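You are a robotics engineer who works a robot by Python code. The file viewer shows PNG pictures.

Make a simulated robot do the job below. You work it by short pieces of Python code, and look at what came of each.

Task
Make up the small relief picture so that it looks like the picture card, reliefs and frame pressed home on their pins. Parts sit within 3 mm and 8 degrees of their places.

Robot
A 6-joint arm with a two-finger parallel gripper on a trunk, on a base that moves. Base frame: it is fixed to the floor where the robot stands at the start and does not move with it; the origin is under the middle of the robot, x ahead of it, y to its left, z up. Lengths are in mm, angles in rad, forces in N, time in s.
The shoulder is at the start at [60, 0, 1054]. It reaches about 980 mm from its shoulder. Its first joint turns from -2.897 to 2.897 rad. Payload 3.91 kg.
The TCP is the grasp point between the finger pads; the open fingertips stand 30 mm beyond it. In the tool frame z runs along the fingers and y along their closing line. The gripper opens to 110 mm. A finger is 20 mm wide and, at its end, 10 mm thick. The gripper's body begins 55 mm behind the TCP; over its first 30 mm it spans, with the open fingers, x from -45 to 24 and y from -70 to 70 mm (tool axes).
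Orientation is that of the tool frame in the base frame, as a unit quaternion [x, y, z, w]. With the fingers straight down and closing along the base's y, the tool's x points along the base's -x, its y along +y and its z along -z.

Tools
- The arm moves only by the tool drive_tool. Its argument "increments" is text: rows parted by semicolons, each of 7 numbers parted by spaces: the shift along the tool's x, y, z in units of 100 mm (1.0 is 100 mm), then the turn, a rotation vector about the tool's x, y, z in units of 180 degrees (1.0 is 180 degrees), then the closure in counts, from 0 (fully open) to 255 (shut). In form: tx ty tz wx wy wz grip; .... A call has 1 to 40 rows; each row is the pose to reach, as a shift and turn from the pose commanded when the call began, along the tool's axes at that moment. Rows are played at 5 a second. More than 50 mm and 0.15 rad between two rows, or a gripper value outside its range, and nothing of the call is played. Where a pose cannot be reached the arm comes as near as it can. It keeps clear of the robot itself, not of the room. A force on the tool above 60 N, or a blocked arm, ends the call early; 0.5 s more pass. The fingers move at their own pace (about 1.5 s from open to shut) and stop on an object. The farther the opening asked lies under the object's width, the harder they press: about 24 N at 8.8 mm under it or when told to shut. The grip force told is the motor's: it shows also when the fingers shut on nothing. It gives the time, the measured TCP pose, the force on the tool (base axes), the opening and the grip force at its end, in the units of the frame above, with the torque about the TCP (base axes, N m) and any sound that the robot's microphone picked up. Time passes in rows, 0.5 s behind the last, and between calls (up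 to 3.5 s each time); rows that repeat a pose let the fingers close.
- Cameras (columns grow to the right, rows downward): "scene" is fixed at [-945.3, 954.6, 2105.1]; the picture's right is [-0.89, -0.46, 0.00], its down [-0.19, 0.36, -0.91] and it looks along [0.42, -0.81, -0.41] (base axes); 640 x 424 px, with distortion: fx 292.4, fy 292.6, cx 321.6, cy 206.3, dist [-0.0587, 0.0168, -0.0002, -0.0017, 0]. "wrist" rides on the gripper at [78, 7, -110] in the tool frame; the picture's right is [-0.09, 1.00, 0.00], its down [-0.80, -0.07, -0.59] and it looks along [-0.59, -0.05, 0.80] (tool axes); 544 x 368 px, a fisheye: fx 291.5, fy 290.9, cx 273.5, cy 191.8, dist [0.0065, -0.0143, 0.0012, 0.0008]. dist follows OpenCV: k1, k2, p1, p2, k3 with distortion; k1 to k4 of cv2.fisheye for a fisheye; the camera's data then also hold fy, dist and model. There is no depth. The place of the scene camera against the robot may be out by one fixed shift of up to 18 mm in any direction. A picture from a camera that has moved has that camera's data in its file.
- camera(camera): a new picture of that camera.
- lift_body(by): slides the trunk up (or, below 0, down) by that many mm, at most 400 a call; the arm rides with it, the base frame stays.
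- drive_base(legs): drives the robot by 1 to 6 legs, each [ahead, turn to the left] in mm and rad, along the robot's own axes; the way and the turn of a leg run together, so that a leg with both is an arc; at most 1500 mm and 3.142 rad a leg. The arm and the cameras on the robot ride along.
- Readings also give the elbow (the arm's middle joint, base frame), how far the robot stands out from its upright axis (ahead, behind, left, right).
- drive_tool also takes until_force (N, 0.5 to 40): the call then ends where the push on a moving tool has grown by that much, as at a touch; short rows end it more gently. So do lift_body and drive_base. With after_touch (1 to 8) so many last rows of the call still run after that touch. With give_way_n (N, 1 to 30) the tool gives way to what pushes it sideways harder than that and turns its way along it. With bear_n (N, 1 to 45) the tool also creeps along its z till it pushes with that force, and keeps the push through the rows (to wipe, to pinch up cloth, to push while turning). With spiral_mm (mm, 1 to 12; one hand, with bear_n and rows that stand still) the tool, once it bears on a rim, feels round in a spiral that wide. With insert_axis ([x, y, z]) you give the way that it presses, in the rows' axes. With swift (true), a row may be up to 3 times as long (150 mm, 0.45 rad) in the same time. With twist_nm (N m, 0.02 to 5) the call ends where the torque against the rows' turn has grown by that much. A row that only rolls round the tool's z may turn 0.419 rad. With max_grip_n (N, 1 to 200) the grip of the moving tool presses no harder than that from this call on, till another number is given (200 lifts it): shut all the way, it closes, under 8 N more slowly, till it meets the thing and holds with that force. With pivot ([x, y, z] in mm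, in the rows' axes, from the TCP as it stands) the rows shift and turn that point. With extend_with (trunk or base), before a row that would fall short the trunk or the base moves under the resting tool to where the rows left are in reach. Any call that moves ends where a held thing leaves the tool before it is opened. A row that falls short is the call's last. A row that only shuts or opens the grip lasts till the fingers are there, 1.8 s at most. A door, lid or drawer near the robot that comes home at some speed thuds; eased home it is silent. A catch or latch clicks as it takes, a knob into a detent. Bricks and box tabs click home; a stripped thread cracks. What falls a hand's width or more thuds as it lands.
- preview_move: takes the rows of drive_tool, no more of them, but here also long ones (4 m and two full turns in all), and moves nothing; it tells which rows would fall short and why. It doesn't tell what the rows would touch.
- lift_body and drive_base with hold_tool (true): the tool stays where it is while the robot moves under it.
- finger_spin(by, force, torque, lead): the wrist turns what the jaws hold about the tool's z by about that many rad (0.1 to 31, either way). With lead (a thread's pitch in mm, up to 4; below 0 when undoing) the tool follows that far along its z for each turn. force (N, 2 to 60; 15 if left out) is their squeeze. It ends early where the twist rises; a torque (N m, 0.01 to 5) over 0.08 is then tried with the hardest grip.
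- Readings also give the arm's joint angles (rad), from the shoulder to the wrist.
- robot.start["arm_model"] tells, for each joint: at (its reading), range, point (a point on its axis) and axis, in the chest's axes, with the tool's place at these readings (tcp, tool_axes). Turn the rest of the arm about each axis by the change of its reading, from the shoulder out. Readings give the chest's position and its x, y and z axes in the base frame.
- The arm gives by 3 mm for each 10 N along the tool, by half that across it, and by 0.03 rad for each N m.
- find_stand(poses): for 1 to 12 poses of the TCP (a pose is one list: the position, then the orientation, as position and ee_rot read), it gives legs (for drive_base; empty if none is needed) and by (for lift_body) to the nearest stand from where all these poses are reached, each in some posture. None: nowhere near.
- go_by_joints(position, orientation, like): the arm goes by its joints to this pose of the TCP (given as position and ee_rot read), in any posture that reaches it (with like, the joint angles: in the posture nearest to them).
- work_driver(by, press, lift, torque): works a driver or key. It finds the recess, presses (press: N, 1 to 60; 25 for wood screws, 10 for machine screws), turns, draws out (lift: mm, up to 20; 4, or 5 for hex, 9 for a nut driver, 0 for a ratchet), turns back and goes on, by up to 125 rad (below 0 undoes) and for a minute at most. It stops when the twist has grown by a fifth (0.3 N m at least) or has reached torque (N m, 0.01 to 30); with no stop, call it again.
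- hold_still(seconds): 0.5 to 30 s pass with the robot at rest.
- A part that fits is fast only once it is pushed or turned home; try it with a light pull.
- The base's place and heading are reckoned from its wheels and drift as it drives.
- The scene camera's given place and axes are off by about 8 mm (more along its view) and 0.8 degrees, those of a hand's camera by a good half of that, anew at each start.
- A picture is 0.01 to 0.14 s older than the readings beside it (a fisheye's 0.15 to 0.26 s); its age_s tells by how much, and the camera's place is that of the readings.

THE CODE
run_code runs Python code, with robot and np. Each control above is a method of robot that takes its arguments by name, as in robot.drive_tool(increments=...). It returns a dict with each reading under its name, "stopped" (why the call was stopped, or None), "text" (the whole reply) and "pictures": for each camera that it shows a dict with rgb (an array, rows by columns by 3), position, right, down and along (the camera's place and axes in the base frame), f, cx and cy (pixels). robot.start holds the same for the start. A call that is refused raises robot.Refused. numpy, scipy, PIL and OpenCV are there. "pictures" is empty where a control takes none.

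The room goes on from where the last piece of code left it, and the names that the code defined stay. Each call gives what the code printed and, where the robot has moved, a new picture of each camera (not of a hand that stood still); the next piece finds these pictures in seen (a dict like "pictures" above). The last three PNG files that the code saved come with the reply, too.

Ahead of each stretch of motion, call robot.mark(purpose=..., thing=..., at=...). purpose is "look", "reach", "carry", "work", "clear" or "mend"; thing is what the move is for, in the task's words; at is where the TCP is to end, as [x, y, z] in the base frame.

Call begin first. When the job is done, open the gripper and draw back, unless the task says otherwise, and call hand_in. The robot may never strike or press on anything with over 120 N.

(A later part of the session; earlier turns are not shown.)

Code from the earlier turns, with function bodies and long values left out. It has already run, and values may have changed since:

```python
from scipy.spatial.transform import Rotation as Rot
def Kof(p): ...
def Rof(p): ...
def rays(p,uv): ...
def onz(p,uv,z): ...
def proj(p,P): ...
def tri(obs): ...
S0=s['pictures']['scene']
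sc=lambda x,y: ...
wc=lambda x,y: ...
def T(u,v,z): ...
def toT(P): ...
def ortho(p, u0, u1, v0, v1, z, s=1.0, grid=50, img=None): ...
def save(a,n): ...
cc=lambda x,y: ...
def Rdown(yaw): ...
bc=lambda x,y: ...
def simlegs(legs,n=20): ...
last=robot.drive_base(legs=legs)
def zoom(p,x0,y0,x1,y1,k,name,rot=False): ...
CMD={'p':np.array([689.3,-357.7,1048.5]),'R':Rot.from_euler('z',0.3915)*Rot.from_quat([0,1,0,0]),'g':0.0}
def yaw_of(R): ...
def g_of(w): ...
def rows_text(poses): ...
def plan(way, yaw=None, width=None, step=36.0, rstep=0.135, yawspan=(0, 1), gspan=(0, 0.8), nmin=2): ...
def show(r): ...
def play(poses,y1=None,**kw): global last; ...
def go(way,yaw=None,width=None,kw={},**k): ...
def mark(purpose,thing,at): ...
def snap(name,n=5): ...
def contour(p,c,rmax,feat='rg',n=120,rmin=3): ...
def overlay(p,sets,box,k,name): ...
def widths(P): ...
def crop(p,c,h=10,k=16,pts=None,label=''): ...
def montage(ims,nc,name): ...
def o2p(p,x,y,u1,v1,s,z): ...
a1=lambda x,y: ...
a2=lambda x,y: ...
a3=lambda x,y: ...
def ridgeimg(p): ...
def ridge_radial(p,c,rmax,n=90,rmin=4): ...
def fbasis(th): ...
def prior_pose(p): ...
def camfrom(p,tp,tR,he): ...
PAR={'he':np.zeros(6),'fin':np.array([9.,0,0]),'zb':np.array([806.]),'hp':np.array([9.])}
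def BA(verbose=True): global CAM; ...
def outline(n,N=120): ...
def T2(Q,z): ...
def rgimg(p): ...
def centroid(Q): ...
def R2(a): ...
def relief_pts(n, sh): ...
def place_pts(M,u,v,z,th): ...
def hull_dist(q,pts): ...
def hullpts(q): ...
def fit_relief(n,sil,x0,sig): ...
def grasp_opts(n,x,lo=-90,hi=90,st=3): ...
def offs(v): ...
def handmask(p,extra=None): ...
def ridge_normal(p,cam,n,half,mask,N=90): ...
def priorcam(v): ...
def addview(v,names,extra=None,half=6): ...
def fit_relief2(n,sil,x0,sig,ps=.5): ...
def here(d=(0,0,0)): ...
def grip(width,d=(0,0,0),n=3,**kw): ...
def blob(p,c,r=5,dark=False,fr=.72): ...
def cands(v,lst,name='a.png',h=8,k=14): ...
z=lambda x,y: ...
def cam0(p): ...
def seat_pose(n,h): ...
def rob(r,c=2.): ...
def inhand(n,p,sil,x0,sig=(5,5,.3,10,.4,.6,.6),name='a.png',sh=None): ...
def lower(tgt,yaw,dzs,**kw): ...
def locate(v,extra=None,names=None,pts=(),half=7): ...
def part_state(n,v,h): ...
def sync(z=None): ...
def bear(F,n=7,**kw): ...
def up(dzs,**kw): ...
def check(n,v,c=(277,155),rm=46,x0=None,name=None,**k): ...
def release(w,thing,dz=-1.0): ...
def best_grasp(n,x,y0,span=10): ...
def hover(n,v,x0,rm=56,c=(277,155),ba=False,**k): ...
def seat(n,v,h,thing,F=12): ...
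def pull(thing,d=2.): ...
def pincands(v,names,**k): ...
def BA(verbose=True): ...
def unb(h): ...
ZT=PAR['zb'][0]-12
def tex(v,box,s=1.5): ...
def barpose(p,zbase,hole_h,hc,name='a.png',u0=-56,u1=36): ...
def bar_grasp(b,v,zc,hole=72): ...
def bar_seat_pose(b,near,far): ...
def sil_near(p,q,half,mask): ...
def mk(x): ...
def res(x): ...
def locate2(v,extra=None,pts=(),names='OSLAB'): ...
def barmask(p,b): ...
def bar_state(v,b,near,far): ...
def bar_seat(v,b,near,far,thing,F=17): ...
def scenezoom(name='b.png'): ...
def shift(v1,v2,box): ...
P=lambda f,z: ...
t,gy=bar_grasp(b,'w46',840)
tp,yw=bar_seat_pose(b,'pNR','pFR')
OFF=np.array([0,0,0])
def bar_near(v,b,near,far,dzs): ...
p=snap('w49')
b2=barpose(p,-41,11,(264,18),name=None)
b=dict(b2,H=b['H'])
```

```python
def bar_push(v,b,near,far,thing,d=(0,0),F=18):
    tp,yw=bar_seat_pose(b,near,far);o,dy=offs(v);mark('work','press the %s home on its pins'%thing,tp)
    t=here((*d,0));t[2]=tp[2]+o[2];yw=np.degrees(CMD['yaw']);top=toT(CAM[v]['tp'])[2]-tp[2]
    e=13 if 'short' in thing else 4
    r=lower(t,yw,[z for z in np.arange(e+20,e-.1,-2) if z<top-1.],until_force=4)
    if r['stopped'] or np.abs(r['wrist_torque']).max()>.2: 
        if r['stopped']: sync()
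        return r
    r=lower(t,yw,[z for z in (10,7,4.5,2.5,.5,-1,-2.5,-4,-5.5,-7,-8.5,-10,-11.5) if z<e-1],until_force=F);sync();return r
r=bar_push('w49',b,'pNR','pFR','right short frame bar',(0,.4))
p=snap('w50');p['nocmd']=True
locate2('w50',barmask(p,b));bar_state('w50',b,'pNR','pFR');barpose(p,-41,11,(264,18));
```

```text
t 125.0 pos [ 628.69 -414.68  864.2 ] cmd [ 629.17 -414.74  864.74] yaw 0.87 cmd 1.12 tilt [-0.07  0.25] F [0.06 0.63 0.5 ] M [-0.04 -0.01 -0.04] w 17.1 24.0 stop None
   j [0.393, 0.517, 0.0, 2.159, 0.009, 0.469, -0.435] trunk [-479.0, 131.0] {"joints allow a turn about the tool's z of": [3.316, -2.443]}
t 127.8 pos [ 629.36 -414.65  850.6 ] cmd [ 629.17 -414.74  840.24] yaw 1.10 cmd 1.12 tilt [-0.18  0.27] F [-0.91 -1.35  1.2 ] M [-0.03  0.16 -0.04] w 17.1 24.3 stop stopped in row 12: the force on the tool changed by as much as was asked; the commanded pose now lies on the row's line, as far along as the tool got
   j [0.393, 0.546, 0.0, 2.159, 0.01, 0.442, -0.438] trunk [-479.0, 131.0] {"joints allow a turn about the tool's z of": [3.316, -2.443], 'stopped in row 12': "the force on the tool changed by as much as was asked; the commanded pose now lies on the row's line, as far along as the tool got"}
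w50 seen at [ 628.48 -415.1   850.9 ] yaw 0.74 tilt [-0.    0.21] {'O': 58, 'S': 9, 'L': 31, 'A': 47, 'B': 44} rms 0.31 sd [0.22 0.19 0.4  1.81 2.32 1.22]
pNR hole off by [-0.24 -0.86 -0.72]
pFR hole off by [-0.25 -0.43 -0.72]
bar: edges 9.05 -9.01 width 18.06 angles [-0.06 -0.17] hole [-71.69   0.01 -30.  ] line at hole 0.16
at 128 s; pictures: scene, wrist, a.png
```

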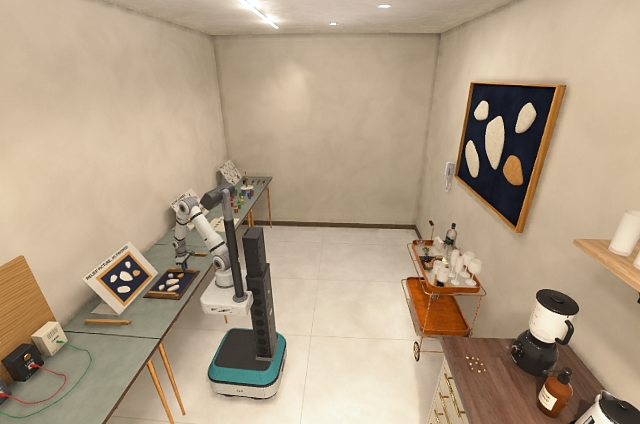

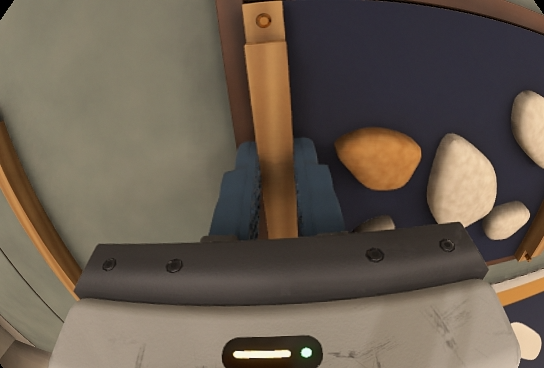

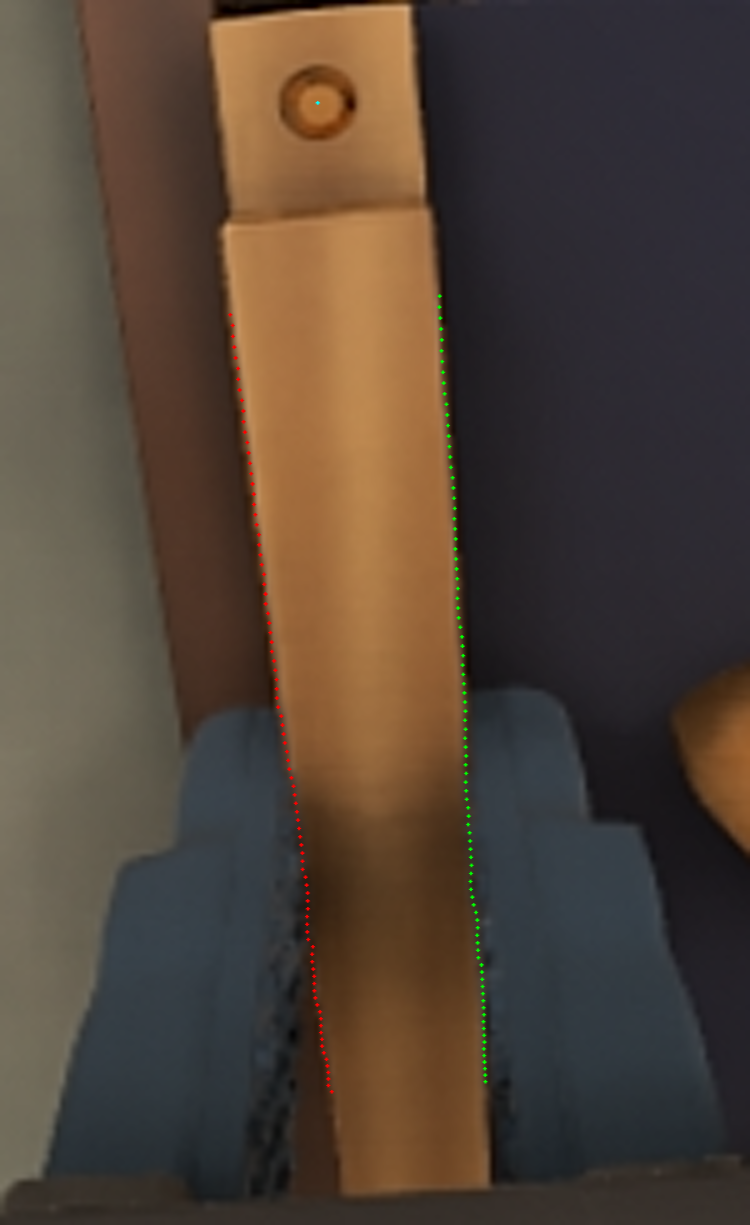

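```python
release(25,'right short frame bar',0)
mark('reach','near long frame bar',(646.3,-639.7,839))
go([here((0,0,75)),(646,-635,930),(646.3,-639.7,872)],-0.6,36,gspan=(.25,.8),step=42)
p=snap('w51');CAM['w51']=priorcam('w51')
b=barpose(p,ZT-toT(CAM['w51']['tp'])[2],22,proj(CAM['w51'],T(*PAR['p_LH']))[0])
```

```text
t 128.6 pos [ 629.14 -414.66  850.3 ] cmd [ 629.17 -414.74  850.24] yaw 1.10 cmd 1.12 tilt [-0.18  0.27] F [-0.65 -0.48 -0.2 ] M [-0.03 -0.01 -0.03] w 25.0 0.1 stop None
   j [0.393, 0.546, 0.0, 2.161, 0.01, 0.44, -0.438] trunk [-479.0, 131.0] {'mean force': [0.08, 0.04, 0.33], "joints allow a turn about the tool's z of": [3.316, -2.443]}
t 130.8 pos [ 646.17 -640.81  872.5 ] cmd [ 646.3 -639.7  872. ] yaw -0.43 cmd -0.60 tilt [-0.06  0.25] F [ 1.02  0.1  -0.3 ] M [ 0.02  0.   -0.01] w 34.3 0.0 stop None
   j [0.75, 0.73, 0.0, 1.679, 0.003, 0.735, -0.764] trunk [-479.0, 131.0] {"joints allow a turn about the tool's z of": [3.665, -2.269]}
bar: edges 7.0 -10.59 width 17.58 angles [-0.16 -0.15] hole [-72.92  -1.61 -51.23] line at hole -1.60
at 131 s; pictures: scene, wrist, a.png
```

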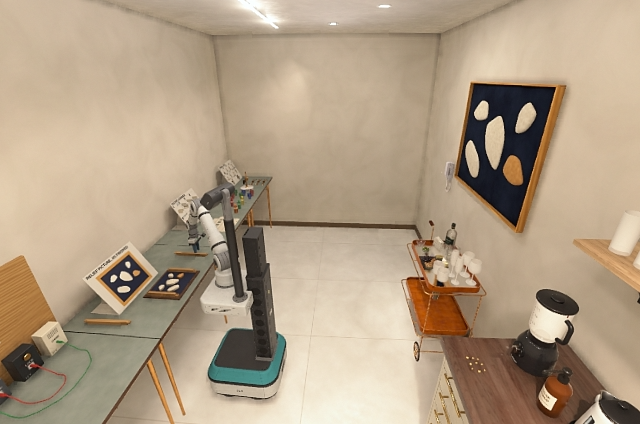

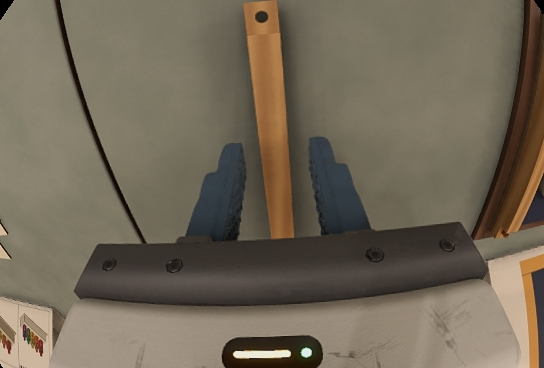

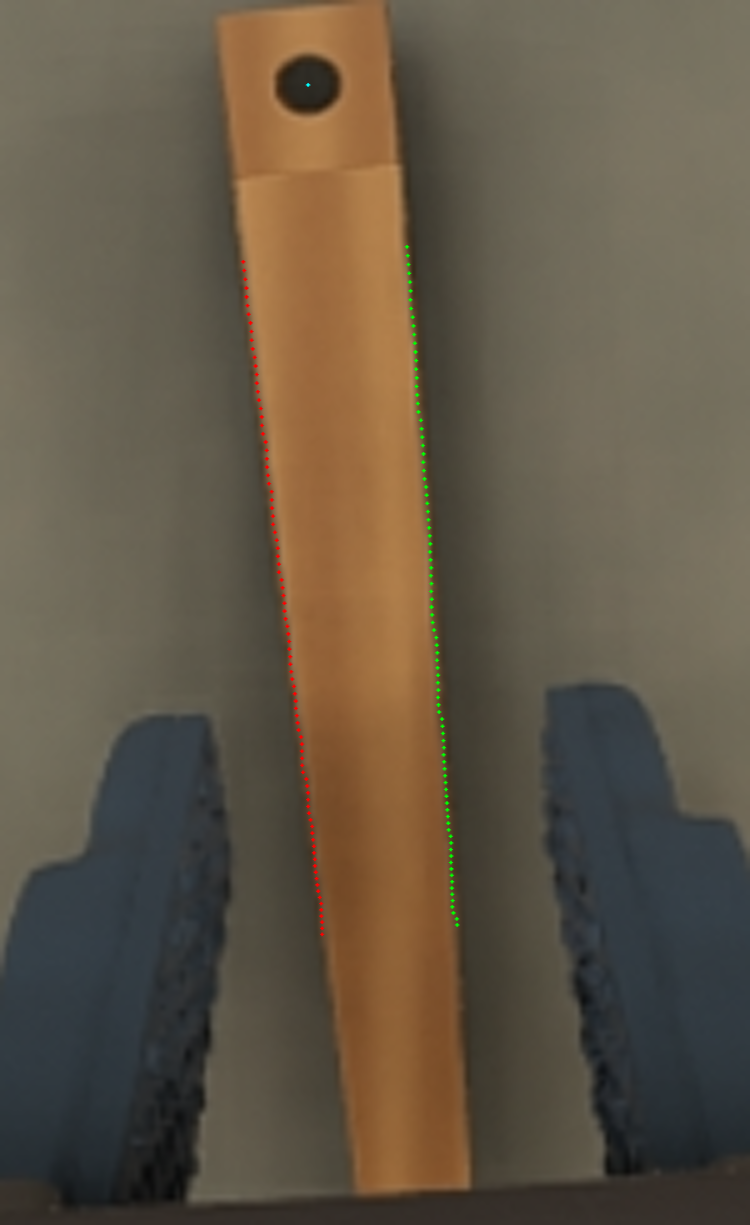

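```python
t,gy=bar_grasp(b,'w51',838.5,74);print(t,gy)
go([t],gy,28,gspan=(0,.5))
grip(0)
p=snap('w52');b=barpose(p,-40,22,(263,15),name=None)
assert 15<last['width']<19
tp,yw=bar_seat_pose(b,'pNR','pNL');print(tp,yw);OFF=np.array([0,-.5,0])
mark('carry','near long frame bar',tp)
go([here((0,0,100)),tp+OFF+[0,0,110],tp+OFF+[0,0,22]],yw,yawspan=(.12,.85))
p=snap('w53');b2=barpose(p,-40,22,(263,15),name=None);b=dict(b2,H=b['H'])
locate2('w53',barmask(p,b));bar_state('w53',b,'pNR','pNL');print(proj(CAM['w53'],T(*PAR['p_pNR'])))
zoom(p,215,0,315,60,12,'a.png');scenezoom()
```

```text
[ 647.36 -641.51  838.5 ] -0.7519064891531814
t 131.6 pos [ 645.66 -640.48  837.8 ] cmd [ 647.36 -641.51  838.5 ] yaw -0.90 cmd -0.75 tilt [0.02 0.11] F [ 0.2 -0.3 -0.1] M [ 0.    0.01 -0.03] w 28.1 0.1 stop None
   j [0.749, 0.791, 0.0, 1.674, 0.003, 0.679, -0.754] trunk [-479.0, 131.0] {"joints allow a turn about the tool's z of": [3.665, -2.269]}
t 132.7 pos [ 645.74 -640.29  837.7 ] cmd [ 647.36 -641.51  838.5 ] yaw -0.90 cmd -0.75 tilt [0.02 0.11] F [-0.42 -0.47 -0.5 ] M [ 0.   -0.02 -0.01] w 17.4 24.1 stop None
   j [0.749, 0.791, 0.0, 1.674, 0.003, 0.679, -0.754] trunk [-479.0, 131.0] {'mean force': [-0.25, 0.25, 0.16], "joints allow a turn about the tool's z of": [3.665, -2.269]}
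bar: edges 9.08 -9.02 width 18.11 angles [ 0.13 -0.02] hole [-74.81  -0.06 -18.  ] line at hole -0.04
[ 556.2  -340.46  850.63] 90.62691005943928
t 136.7 pos [ 556.96 -339.66  873.1 ] cmd [ 556.2  -340.96  872.63] yaw 90.33 cmd 90.63 tilt [-0.03  0.25] F [ 0.    0.76 -0.4 ] M [-0.03  0.   -0.02] w 17.4 24.0 stop None
   j [0.274, 0.36, 0.0, 2.44, 0.009, 0.342, -1.878] trunk [-479.0, 131.0] {"joints allow a turn about the tool's z of": [4.887, -1.047]}
bar: edges 9.05 -8.98 width 18.03 angles [0.12 0.07] hole [-75.04  -0.33 -18.  ] line at hole -0.09
w53 seen at [ 555.87 -340.19  874.44] yaw 90.30 tilt [0.09 0.12] {'O': 60, 'S': 60, 'B': 44} rms 0.26 sd [0.2  0.3  0.46 2.88 2.42 1.63]
pNR hole off by [-0.7   0.35 23.65]
pNL hole off by [ 0.6   0.36 24.21]
[[261.88  12.47]]
at 137 s; pictures: scene, wrist, a.png, b.png
```

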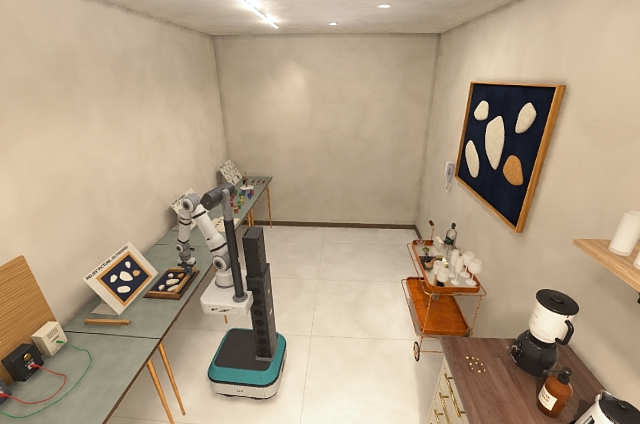

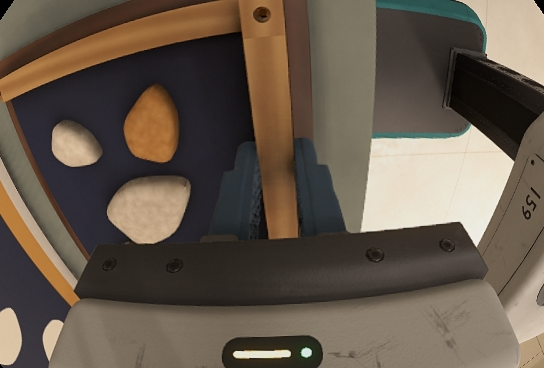

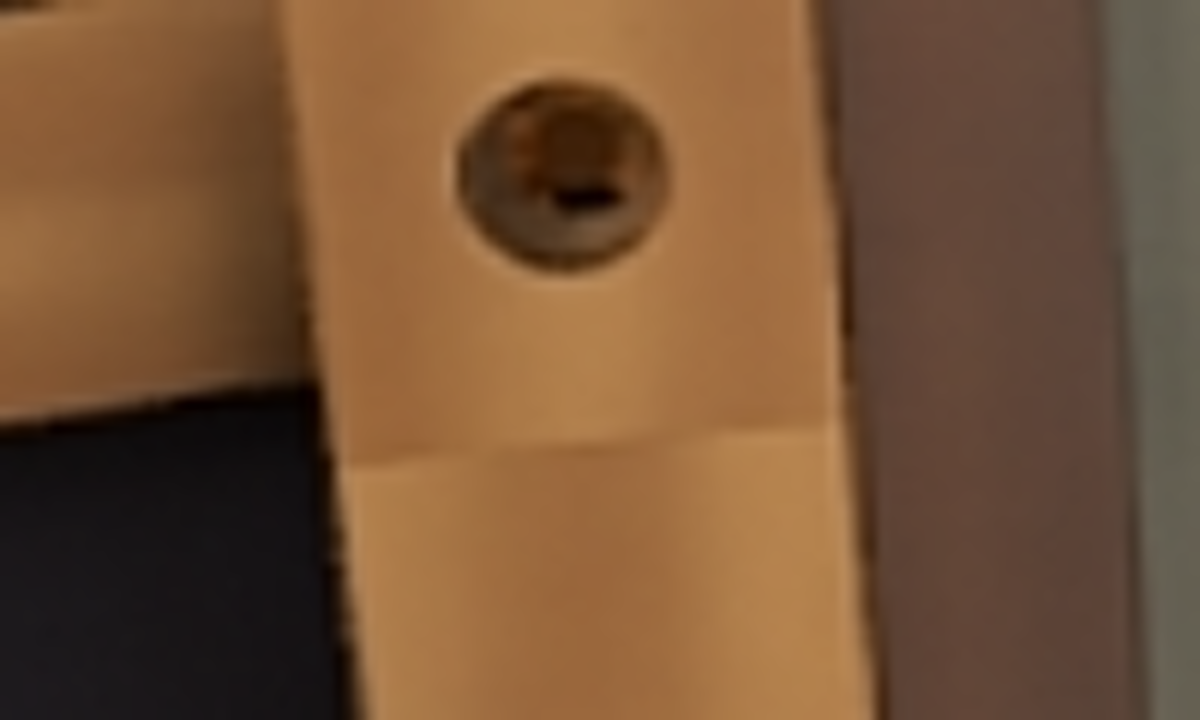

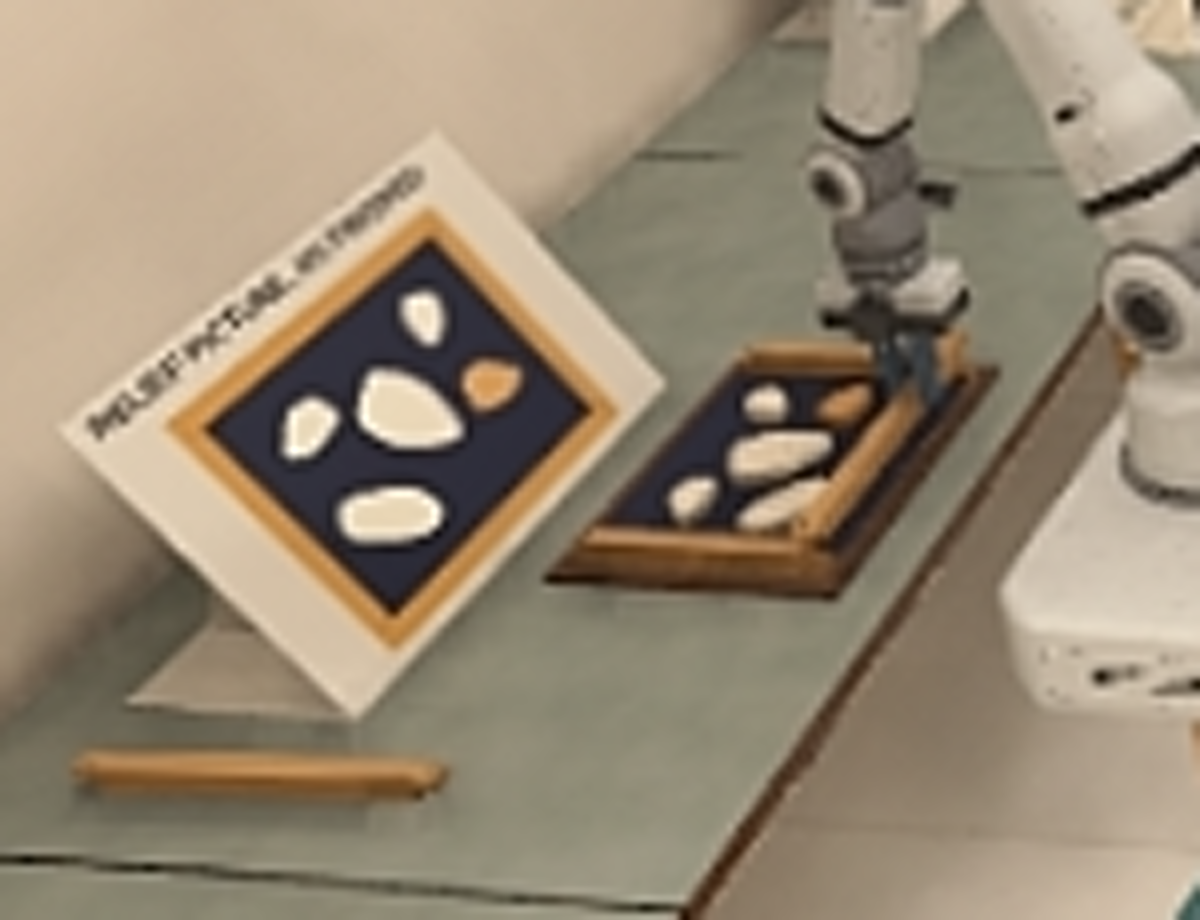

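```python
b['H']=toT(onz(cam0(p),(261.5,14.1),-18)[0]);print(b['H'])
locate2('w53',barmask(p,b),pts=[('pNR',(262.5,11.2))]);bar_state('w53',b,'pNR','pNL')
bb=dict(b,H=b['H']+[0,-.3,0])
bar_near('w53',bb,'pNR','pNL',[20,16.5,14])
p=snap('w54');b2=barpose(p,-40,22,(263,15),name=None);b=dict(b2,H=b['H'])
locate2('w54',barmask(p,b));bar_state('w54',b,'pNR','pNL');print(proj(CAM['w54'],T(*PAR['p_pNR'])))
zoom(p,215,0,315,60,12,'a.png')
```

```text
[-74.83   0.08 -18.  ]
w53 seen at [ 556.   -340.13  874.22] yaw 90.32 tilt [0.1  0.14] {'O': 60, 'S': 60, 'B': 44} rms 0.30 sd [0.17 0.29 0.44 2.85 2.4  1.46]
pNR hole off by [-0.68  0.4  23.41]
pNL hole off by [ 0.54  0.41 24.03]
t 137.7 pos [ 556.65 -339.85  864.2 ] cmd [ 556.3  -341.26  863.04] yaw 91.00 cmd 90.90 tilt [0.1  0.06] F [ 0.22  0.01 -0.6 ] M [-0.03  0.01 -0.02] w 17.4 24.5 stop None
   j [0.276, 0.387, 0.0, 2.442, 0.005, 0.314, -1.885] trunk [-479.0, 131.0] {"joints allow a turn about the tool's z of": [4.887, -1.047]}
bar: edges 9.04 -8.98 width 18.03 angles [-0.01  0.06] hole [-74.82   0.02 -18.  ] line at hole -0.01
w54 seen at [ 556.57 -341.38  864.57] yaw 90.79 tilt [0.1  0.07] {'O': 60, 'S': 60, 'B': 39} rms 0.25 sd [0.18 0.28 0.44 2.97 2.35 1.62]
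pNR hole off by [ 0.51 -0.9  13.85]
pNL hole off by [-0.1  -0.91 14.17]
[[264.16  15.05]]
at 138 s; pictures: scene, wrist, a.png
```

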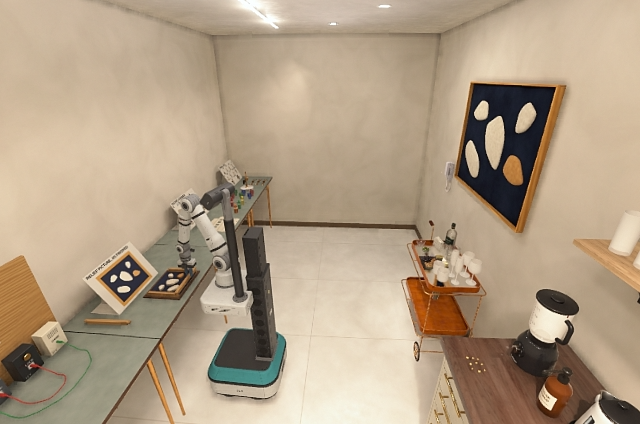

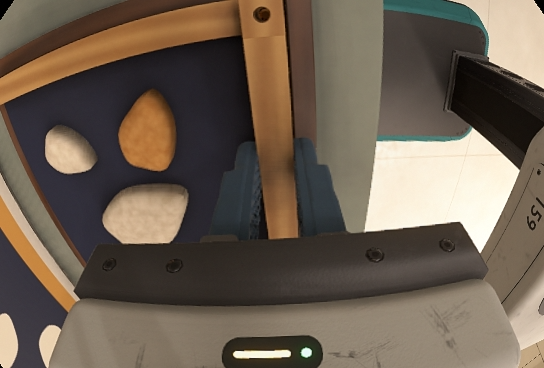

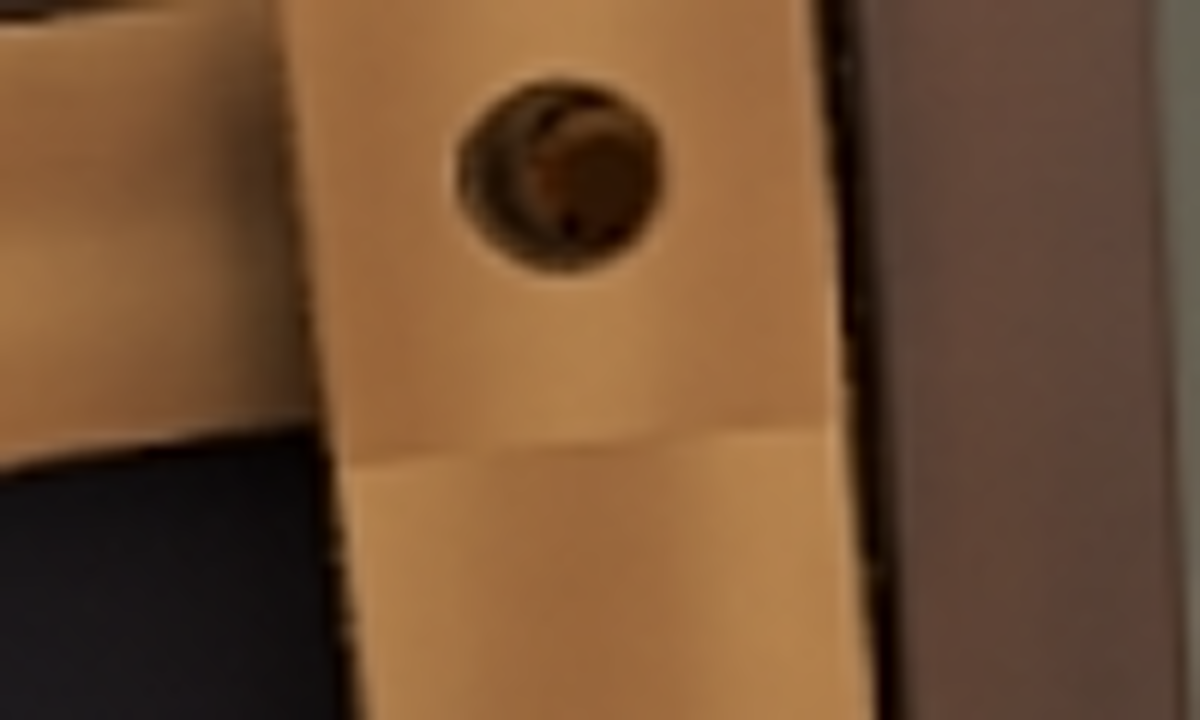

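```python
locate2('w54',barmask(p,b),pts=[('pNR',(264.8,14.5))]);bar_state('w54',b,'pNR','pNL')
r=bar_push('w54',b,'pNR','pNL','near long frame bar',(-.8,.7))
p=snap('w55');p['nocmd']=True
locate2('w55',barmask(p,b));bar_state('w55',b,'pNR','pNL');barpose(p,-40,22,(263,15));scenezoom()
```

```text
w54 seen at [ 556.72 -341.24  864.31] yaw 90.78 tilt [0.12 0.07] {'O': 60, 'S': 60, 'B': 39} rms 0.27 sd [0.15 0.21 0.4  2.94 2.27 1.24]
pNR hole off by [ 0.66 -0.76 13.59]
pNL hole off by [ 0.08 -0.77 13.9 ]
t 139.2 pos [ 554.29 -339.26  856.8 ] cmd [ 555.5  -340.56  853.36] yaw 90.90 cmd 90.90 tilt [0.03 0.57] F [-0.58 -0.08  2.1 ] M [0.23 0.01 0.05] w 17.4 23.9 stop stopped in row 5: the force on the tool changed by as much as was asked; the commanded pose now lies on the row's line, as far along as the tool got
   j [0.278, 0.403, 0.0, 2.447, 0.028, 0.295, -1.908] trunk [-479.0, 131.0] {"joints allow a turn about the tool's z of": [4.887, -1.047], 'stopped in row 5': "the force on the tool changed by as much as was asked; the commanded pose now lies on the row's line, as far along as the tool got"}
w55 seen at [ 554.84 -340.13  857.61] yaw 90.81 tilt [0.05 0.49] {'O': 60, 'S': 60, 'B': 37} rms 0.26 sd [0.17 0.28 0.43 2.99 2.29 1.62]
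pNR hole off by [-1.23  0.65  6.34]
pNL hole off by [-1.95  0.63  8.54]
bar: edges 9.06 -8.98 width 18.05 angles [0.16 0.  ] hole [-74.88   0.11 -18.  ] line at hole -0.07
at 139 s; pictures: scene, wrist, a.png, b.png
```

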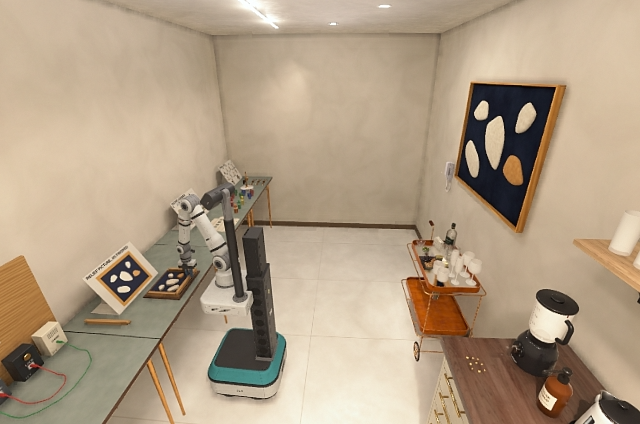

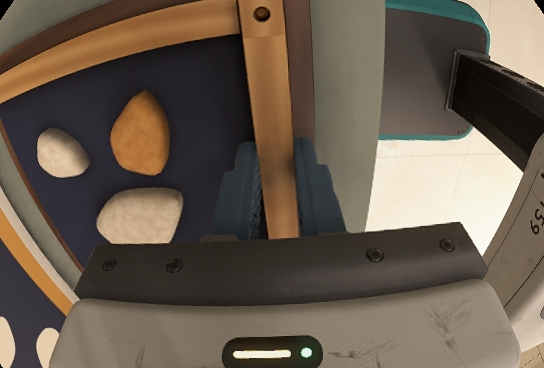

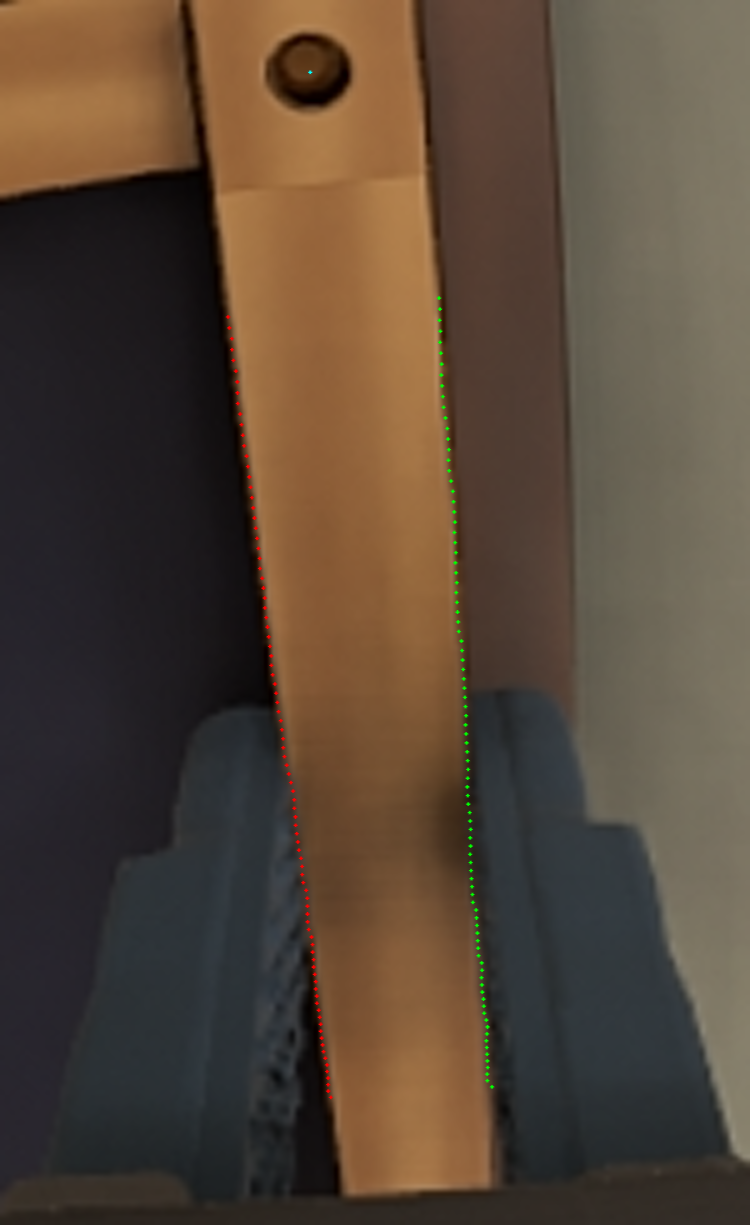

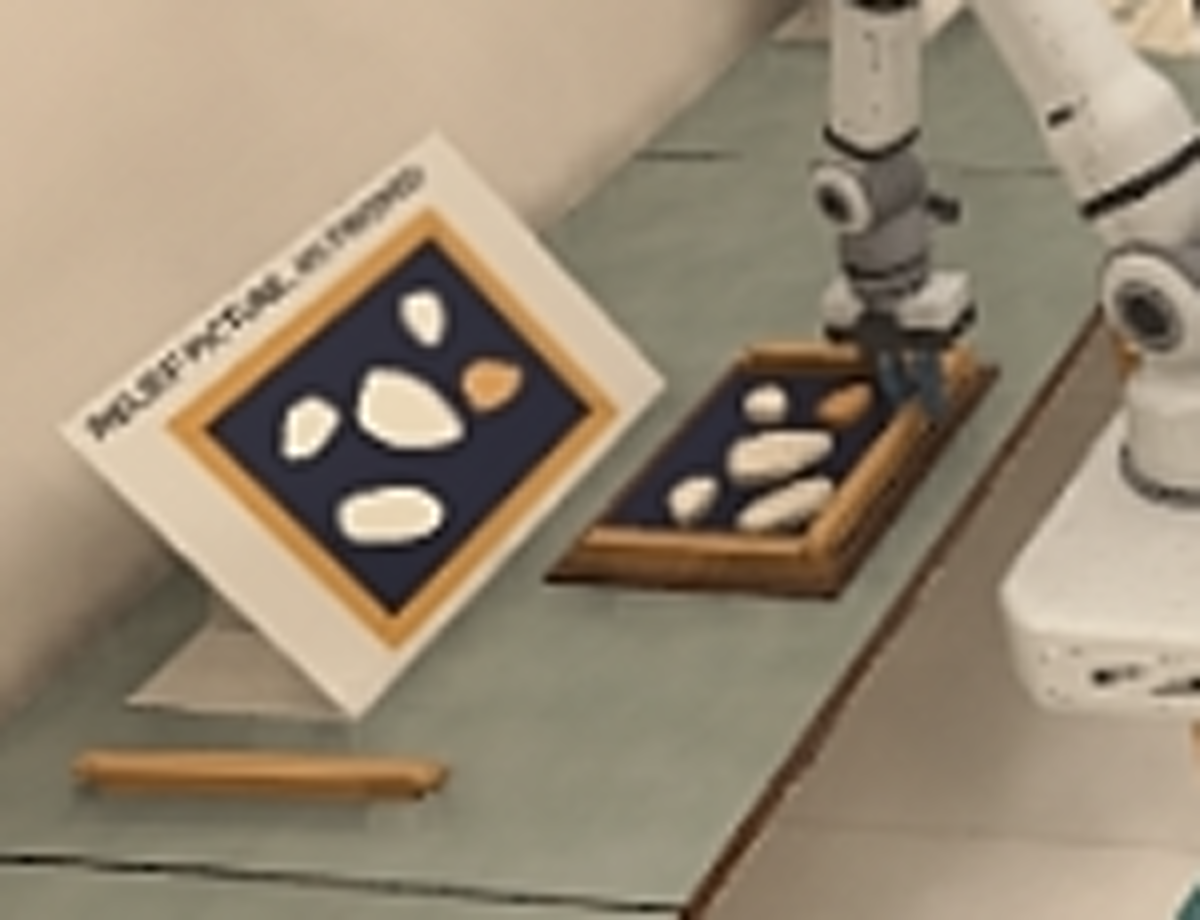

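```python
locate2('w55',barmask(p,b),pts=[('pNR',(261.4,12.8))]);bar_state('w55',b,'pNR','pNL')
mark('mend','near long frame bar: slide its left hole onto the pin',here((1,-.5,0)))
r=lower(here((1.0,-.5,0)),np.degrees(CMD['yaw'])-.15,[1.5,1.5])
p=snap('w56');p['nocmd']=True
locate2('w56',barmask(p,b));bar_state('w56',b,'pNR','pNL');zoom(p,215,0,315,60,12,'a.png');print(proj(CAM['w56'],T(*PAR['p_pNR'])))
```

```text
w55 seen at [ 554.86 -340.16  857.58] yaw 90.83 tilt [0.05 0.5 ] {'O': 60, 'S': 60, 'B': 37} rms 0.30 sd [0.16 0.17 0.4  2.96 2.19 1.28]
pNR hole off by [-1.18  0.62  6.3 ]
pNL hole off by [-1.99  0.6   8.54]
t 139.9 pos [ 556.17 -339.97  859.2 ] cmd [ 556.5  -341.06  857.67] yaw 90.90 cmd 90.75 tilt [0. 0.] F [ 0.65 -0.5  -0.9 ] M [-0.01  0.01 -0.02] w 17.4 24.3 stop None
   j [0.272, 0.401, 0.0, 2.443, -0.005, 0.297, -1.873] trunk [-479.0, 131.0] {"joints allow a turn about the tool's z of": [4.887, -1.047]}
w56 seen at [ 555.95 -340.53  858.24] yaw 90.79 tilt [ 0.02 -0.07] {'O': 60, 'S': 60, 'B': 37} rms 0.25 sd [0.17 0.28 0.43 2.99 2.31 1.62]
pNR hole off by [-0.17 -0.15  7.71]
pNL hole off by [-0.79 -0.15  7.37]
[[262.08  13.89]]
at 140 s; pictures: scene, wrist, a.png
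```

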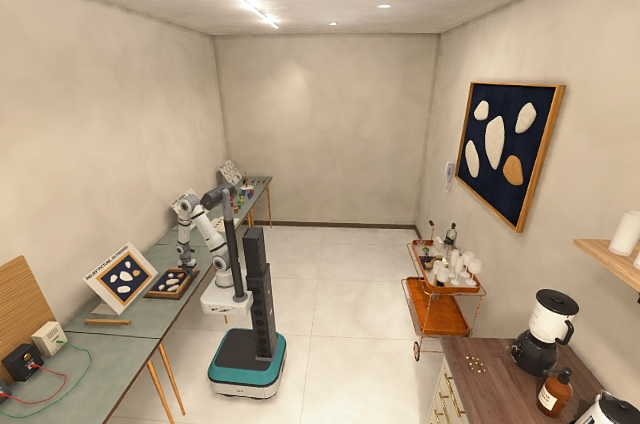

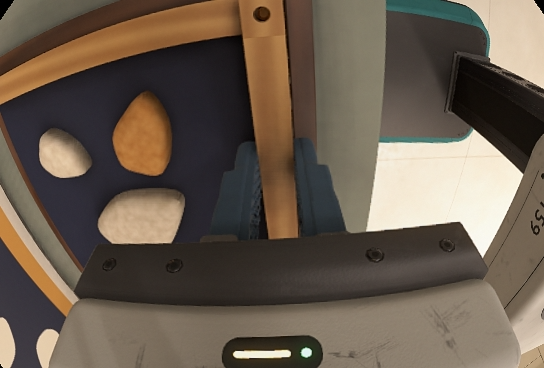

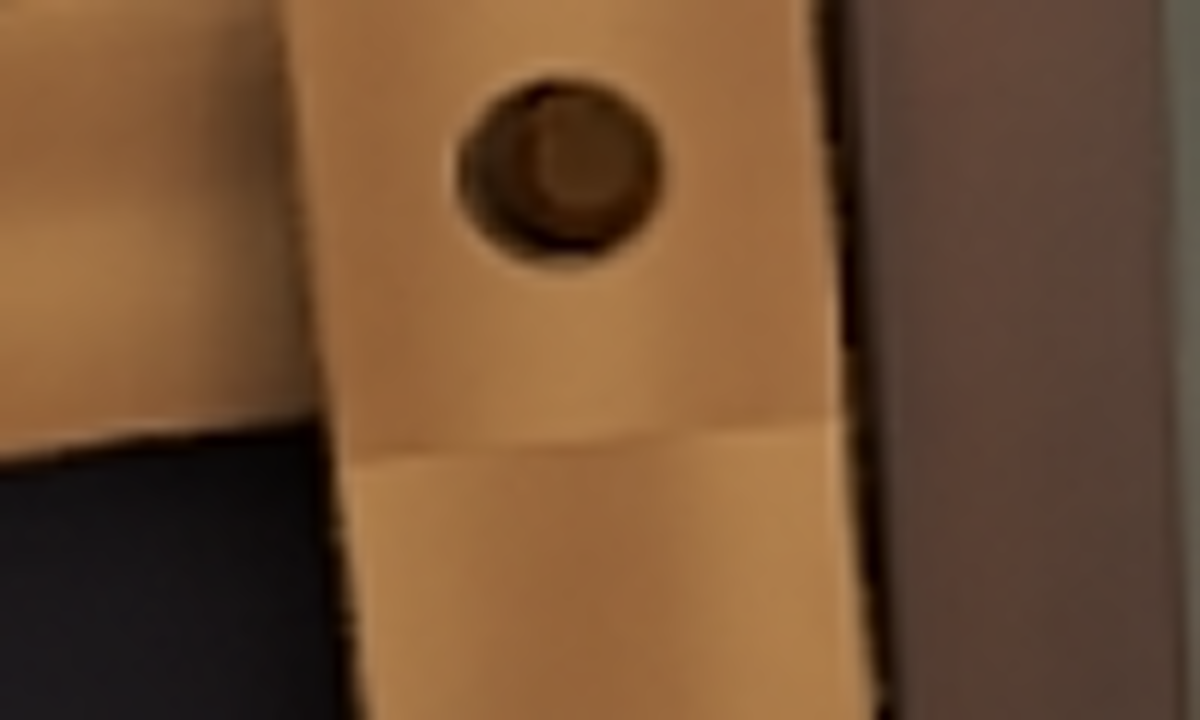

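```python
mark('work','press the near long frame bar home on its pins',tp)
r=lower(here((.3,0,0)),np.degrees(CMD['yaw'])-.2,[-1,-2.5,-4,-5.5],until_force=4)
if r['stopped']: sync()
elif np.abs(r['wrist_torque']).max()<.2:
    r=up([-1.5,-3,-4.5,-6,-7.5,-9,-10.5,-12,-13.5],until_force=18);sync()
p=snap('w57');p['nocmd']=True
locate2('w57',barmask(p,b));bar_state('w57',b,'pNR','pNL');zoom(p,215,0,315,60,12,'a.png')
```

```text
t 141.0 pos [ 555.46 -338.57  854.5 ] cmd [ 556.8  -341.06  852.17] yaw 90.58 cmd 90.55 tilt [-0.13  0.19] F [-0.94  0.08 -1.3 ] M [0.19 0.05 0.14] w 17.4 24.2 stop None
   j [0.274, 0.417, 0.0, 2.443, 0.01, 0.283, -1.885] trunk [-479.0, 131.0] {"joints allow a turn about the tool's z of": [4.887, -1.047]}
t 143.1 pos [ 556.93 -341.72  850.2 ] cmd [ 556.8  -341.06  838.67] yaw 90.58 cmd 90.55 tilt [-0.13 -0.22] F [-2.3  -1.29 -0.7 ] M [-0.1   0.01  0.05] w 17.4 24.1 stop stopped in row 8: the force on the tool changed by as much as was asked; the commanded pose now lies on the row's line, as far along as the tool got
   j [0.271, 0.428, 0.0, 2.443, -0.017, 0.271, -1.852] trunk [-479.0, 131.0] {"joints allow a turn about the tool's z of": [4.887, -1.047], 'heard': 'snap', 'stopped in row 8': "the force on the tool changed by as much as was asked; the commanded pose now lies on the row's line, as far along as the tool got"}
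w57 seen at [ 555.7  -340.82  849.93] yaw 90.44 tilt [-0.07 -0.3 ] {'O': 60, 'S': 60, 'B': 32} rms 0.27 sd [0.16 0.27 0.43 3.04 2.26 1.64]
pNR hole off by [-0.94 -0.6  -0.31]
pNL hole off by [ 0.02 -0.59 -1.66]
at 143 s; pictures: scene, wrist, a.png
```

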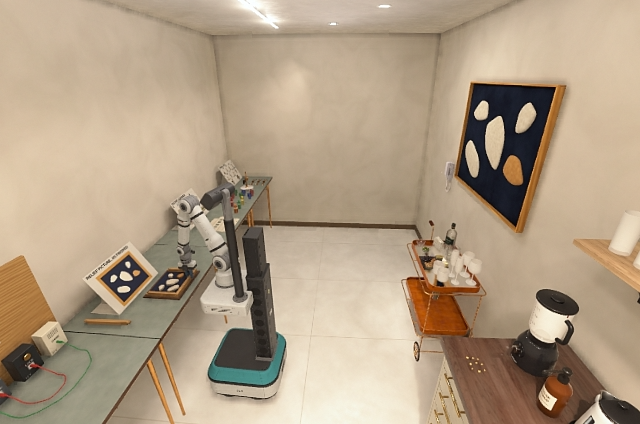

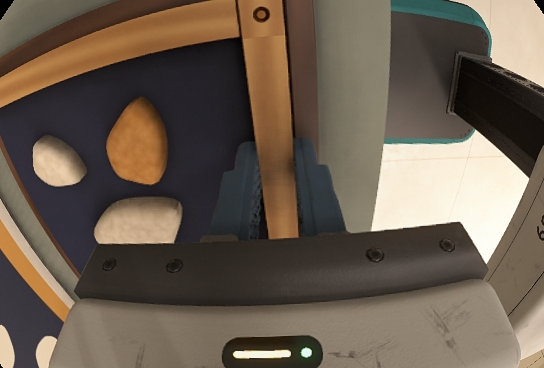

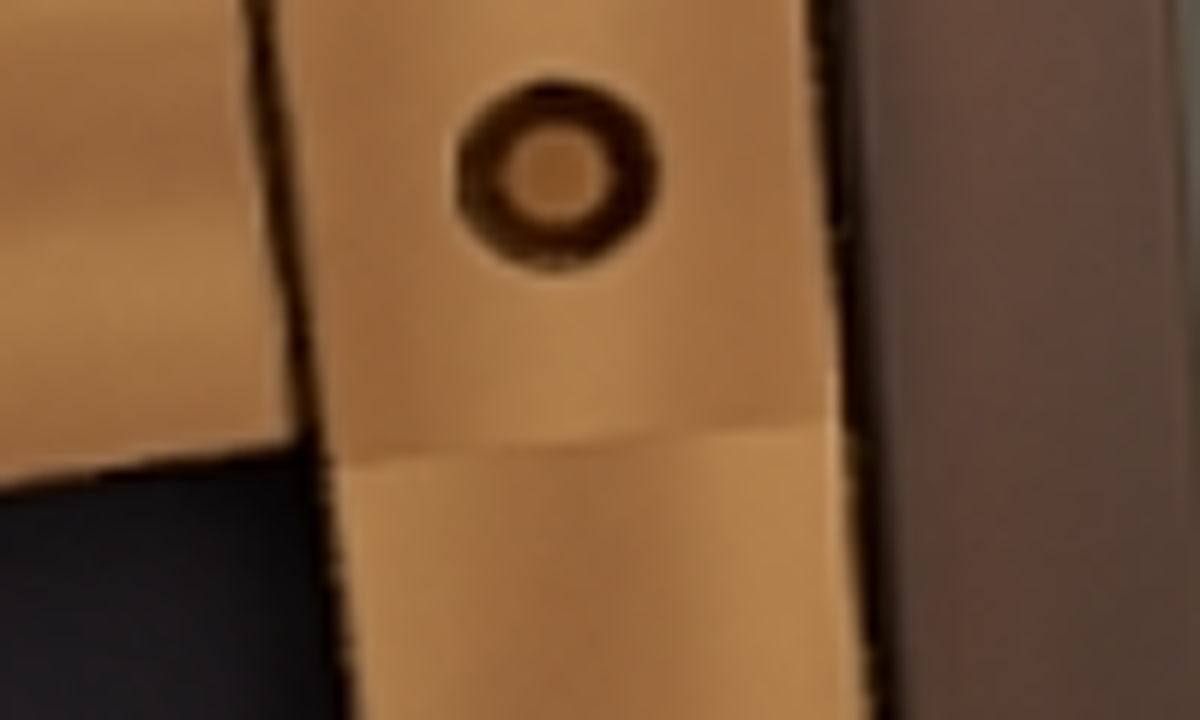

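```python
pull('near long frame bar',1.1)
p=snap('w58');p['nocmd']=True
print('scene shift px',shift('w57','w58',(20,85,200,200)))
# card corners
BR=tri([(CAM['w23'],np.array(z(150,302))),(CAM['w24'],np.array([19.,202]))]);print('card bottom right',toT(BR[0]),BR[1])
BL=tri([(CAM['w33'],np.array([454.,197])),(CAM['w27'],np.array([72.,216])),(CAM['w28'],np.array([48.,260]))]);print('card bottom left',toT(BL[0]),BL[1])
for n,q in (('BL',cc(533,995)),('TL',cc(88,557)),('BR',cc(998,490)),('TR',cc(655,110))):
    d=toT(rays(S0,q)[0]);o=toT(S0['position']);vv=toT(BL[0])[1] if n[1]=='L' else toT(BR[0])[1];print(n,o+d*(vv-o[1])/d[1])
c0=camfrom(p,np.zeros(3),Rot.identity(),PAR['he'])
for q in ((97,244),(461,222),(75,297),(487,276),(47,350),(520,340)):
    d=rays(c0,q)[0];o=c0['position'];print(q,[o+d*(xx-o[0])/d[0] for xx in (15,24,35)])
```

```text
t 143.8 pos [ 556.93 -341.72  850.3 ] cmd [ 556.8  -341.06  851.51] yaw 90.42 cmd 90.55 tilt [-0.13 -0.22] F [-1.12 -0.06 -3.6 ] M [-0.17  0.01  0.11] w 17.4 23.9 stop None
   j [0.271, 0.428, 0.0, 2.445, -0.019, 0.269, -1.85] trunk [-479.0, 131.0] {"joints allow a turn about the tool's z of": [4.887, -1.047]}
scene shift px [ 0.01 -0.03]
card bottom right [ 767.46 -342.4   862.59] [array([28.3, 16.7]), array([-29.1, -15.5])]
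card bottom left [825.53  31.11 805.53] [array([-1.5, -1.2]), array([-3.5, -0.5]), array([2.3, 1.4])]
BL [830.72  31.11 802.19]
TL [ 979.14   31.11 1065.54]
BR [ 794.27 -342.4   840.93]
TR [ 939.77 -342.4  1095.  ]
(97, 244) [array([ 15.  , -62.97, -48.11]), array([ 24.  , -53.09, -56.94]), array([ 35.  , -41.01, -67.74])]
(461, 222) [array([ 15.  ,  62.41, -48.32]), array([ 24.  ,  54.15, -57.12]), array([ 35.  ,  44.06, -67.88])]
(75, 297) [array([ 15.  , -60.9 , -71.37]), array([ 24.  , -51.31, -76.84]), array([ 35.  , -39.6 , -83.52])]
(487, 276) [array([ 15.  ,  60.34, -71.29]), array([ 24.  ,  52.37, -76.77]), array([ 35.  ,  42.65, -83.47])]
(47, 350) [array([ 15.  , -63.26, -91.2 ]), array([ 24.  , -53.34, -93.79]), array([ 35.  , -41.21, -96.97])]
(520, 340) [array([ 15.  ,  61.22, -93.36]), array([ 24.  ,  53.13, -95.65]), array([ 35.  ,  43.24, -98.44])]
at 144 s; pictures: scene, wrist
```

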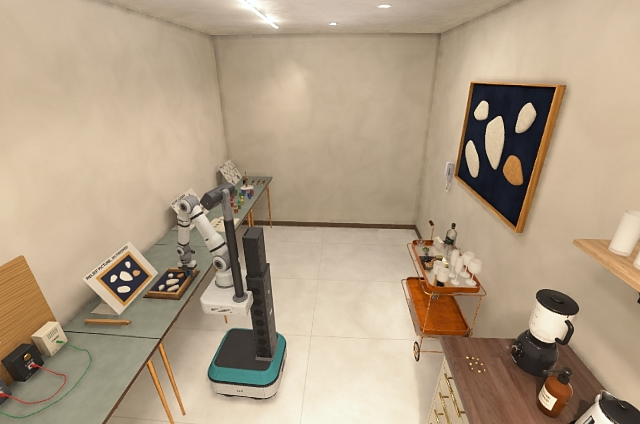

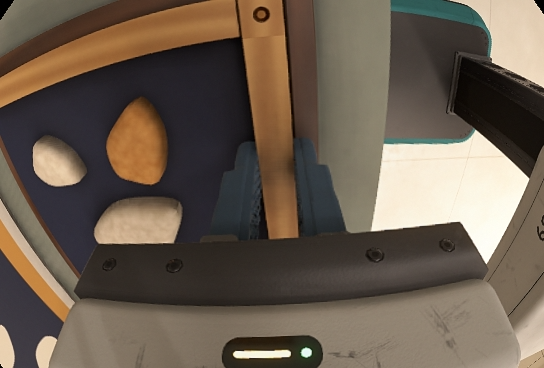

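```python
release(25,'near long frame bar',-.7)
mark('reach','far long frame bar',(794,90.3,839))
go([here((0,0,110)),(740,80,950),(794,90.3,872)],2.5,36,yawspan=(.12,.95),gspan=(.2,.8),step=45)
p=snap('w59');CAM['w59']=priorcam('w59')
b=barpose(p,ZT-toT(CAM['w59']['tp'])[2],22,proj(CAM['w59'],T(719.6,87.1,820.6))[0])
```

```text
t 144.8 pos [ 557.13 -342.02  850.2 ] cmd [ 556.8  -341.06  850.81] yaw 90.49 cmd 90.55 tilt [-0.13  0.19] F [-0.02 -0.54  0.  ] M [-0.04  0.01 -0.01] w 25.3 0.1 stop None
   j [0.276, 0.429, 0.0, 2.442, 0.01, 0.272, -1.885] trunk [-479.0, 131.0] {"joints allow a turn about the tool's z of": [4.887, -1.047]}
t 148.5 pos [794.93  90.53 872.5 ] cmd [794.   90.3 872. ] yaw 2.51 cmd 2.50 tilt [-0.11  0.02] F [ 0.12  0.28 -0.4 ] M [-0.04  0.01  0.  ] w 36.3 0.2 stop None
   j [-0.557, 0.897, 0.0, 1.332, 0.003, 0.915, 0.494] trunk [-479.0, 131.0] {"joints allow a turn about the tool's z of": [2.443, -3.491]}
bar: edges 10.67 -7.26 width 17.93 angles [1.3  1.26] hole [-73.97   0.07 -51.85] line at hole 0.05
at 148 s; pictures: scene, wrist, a.png
```

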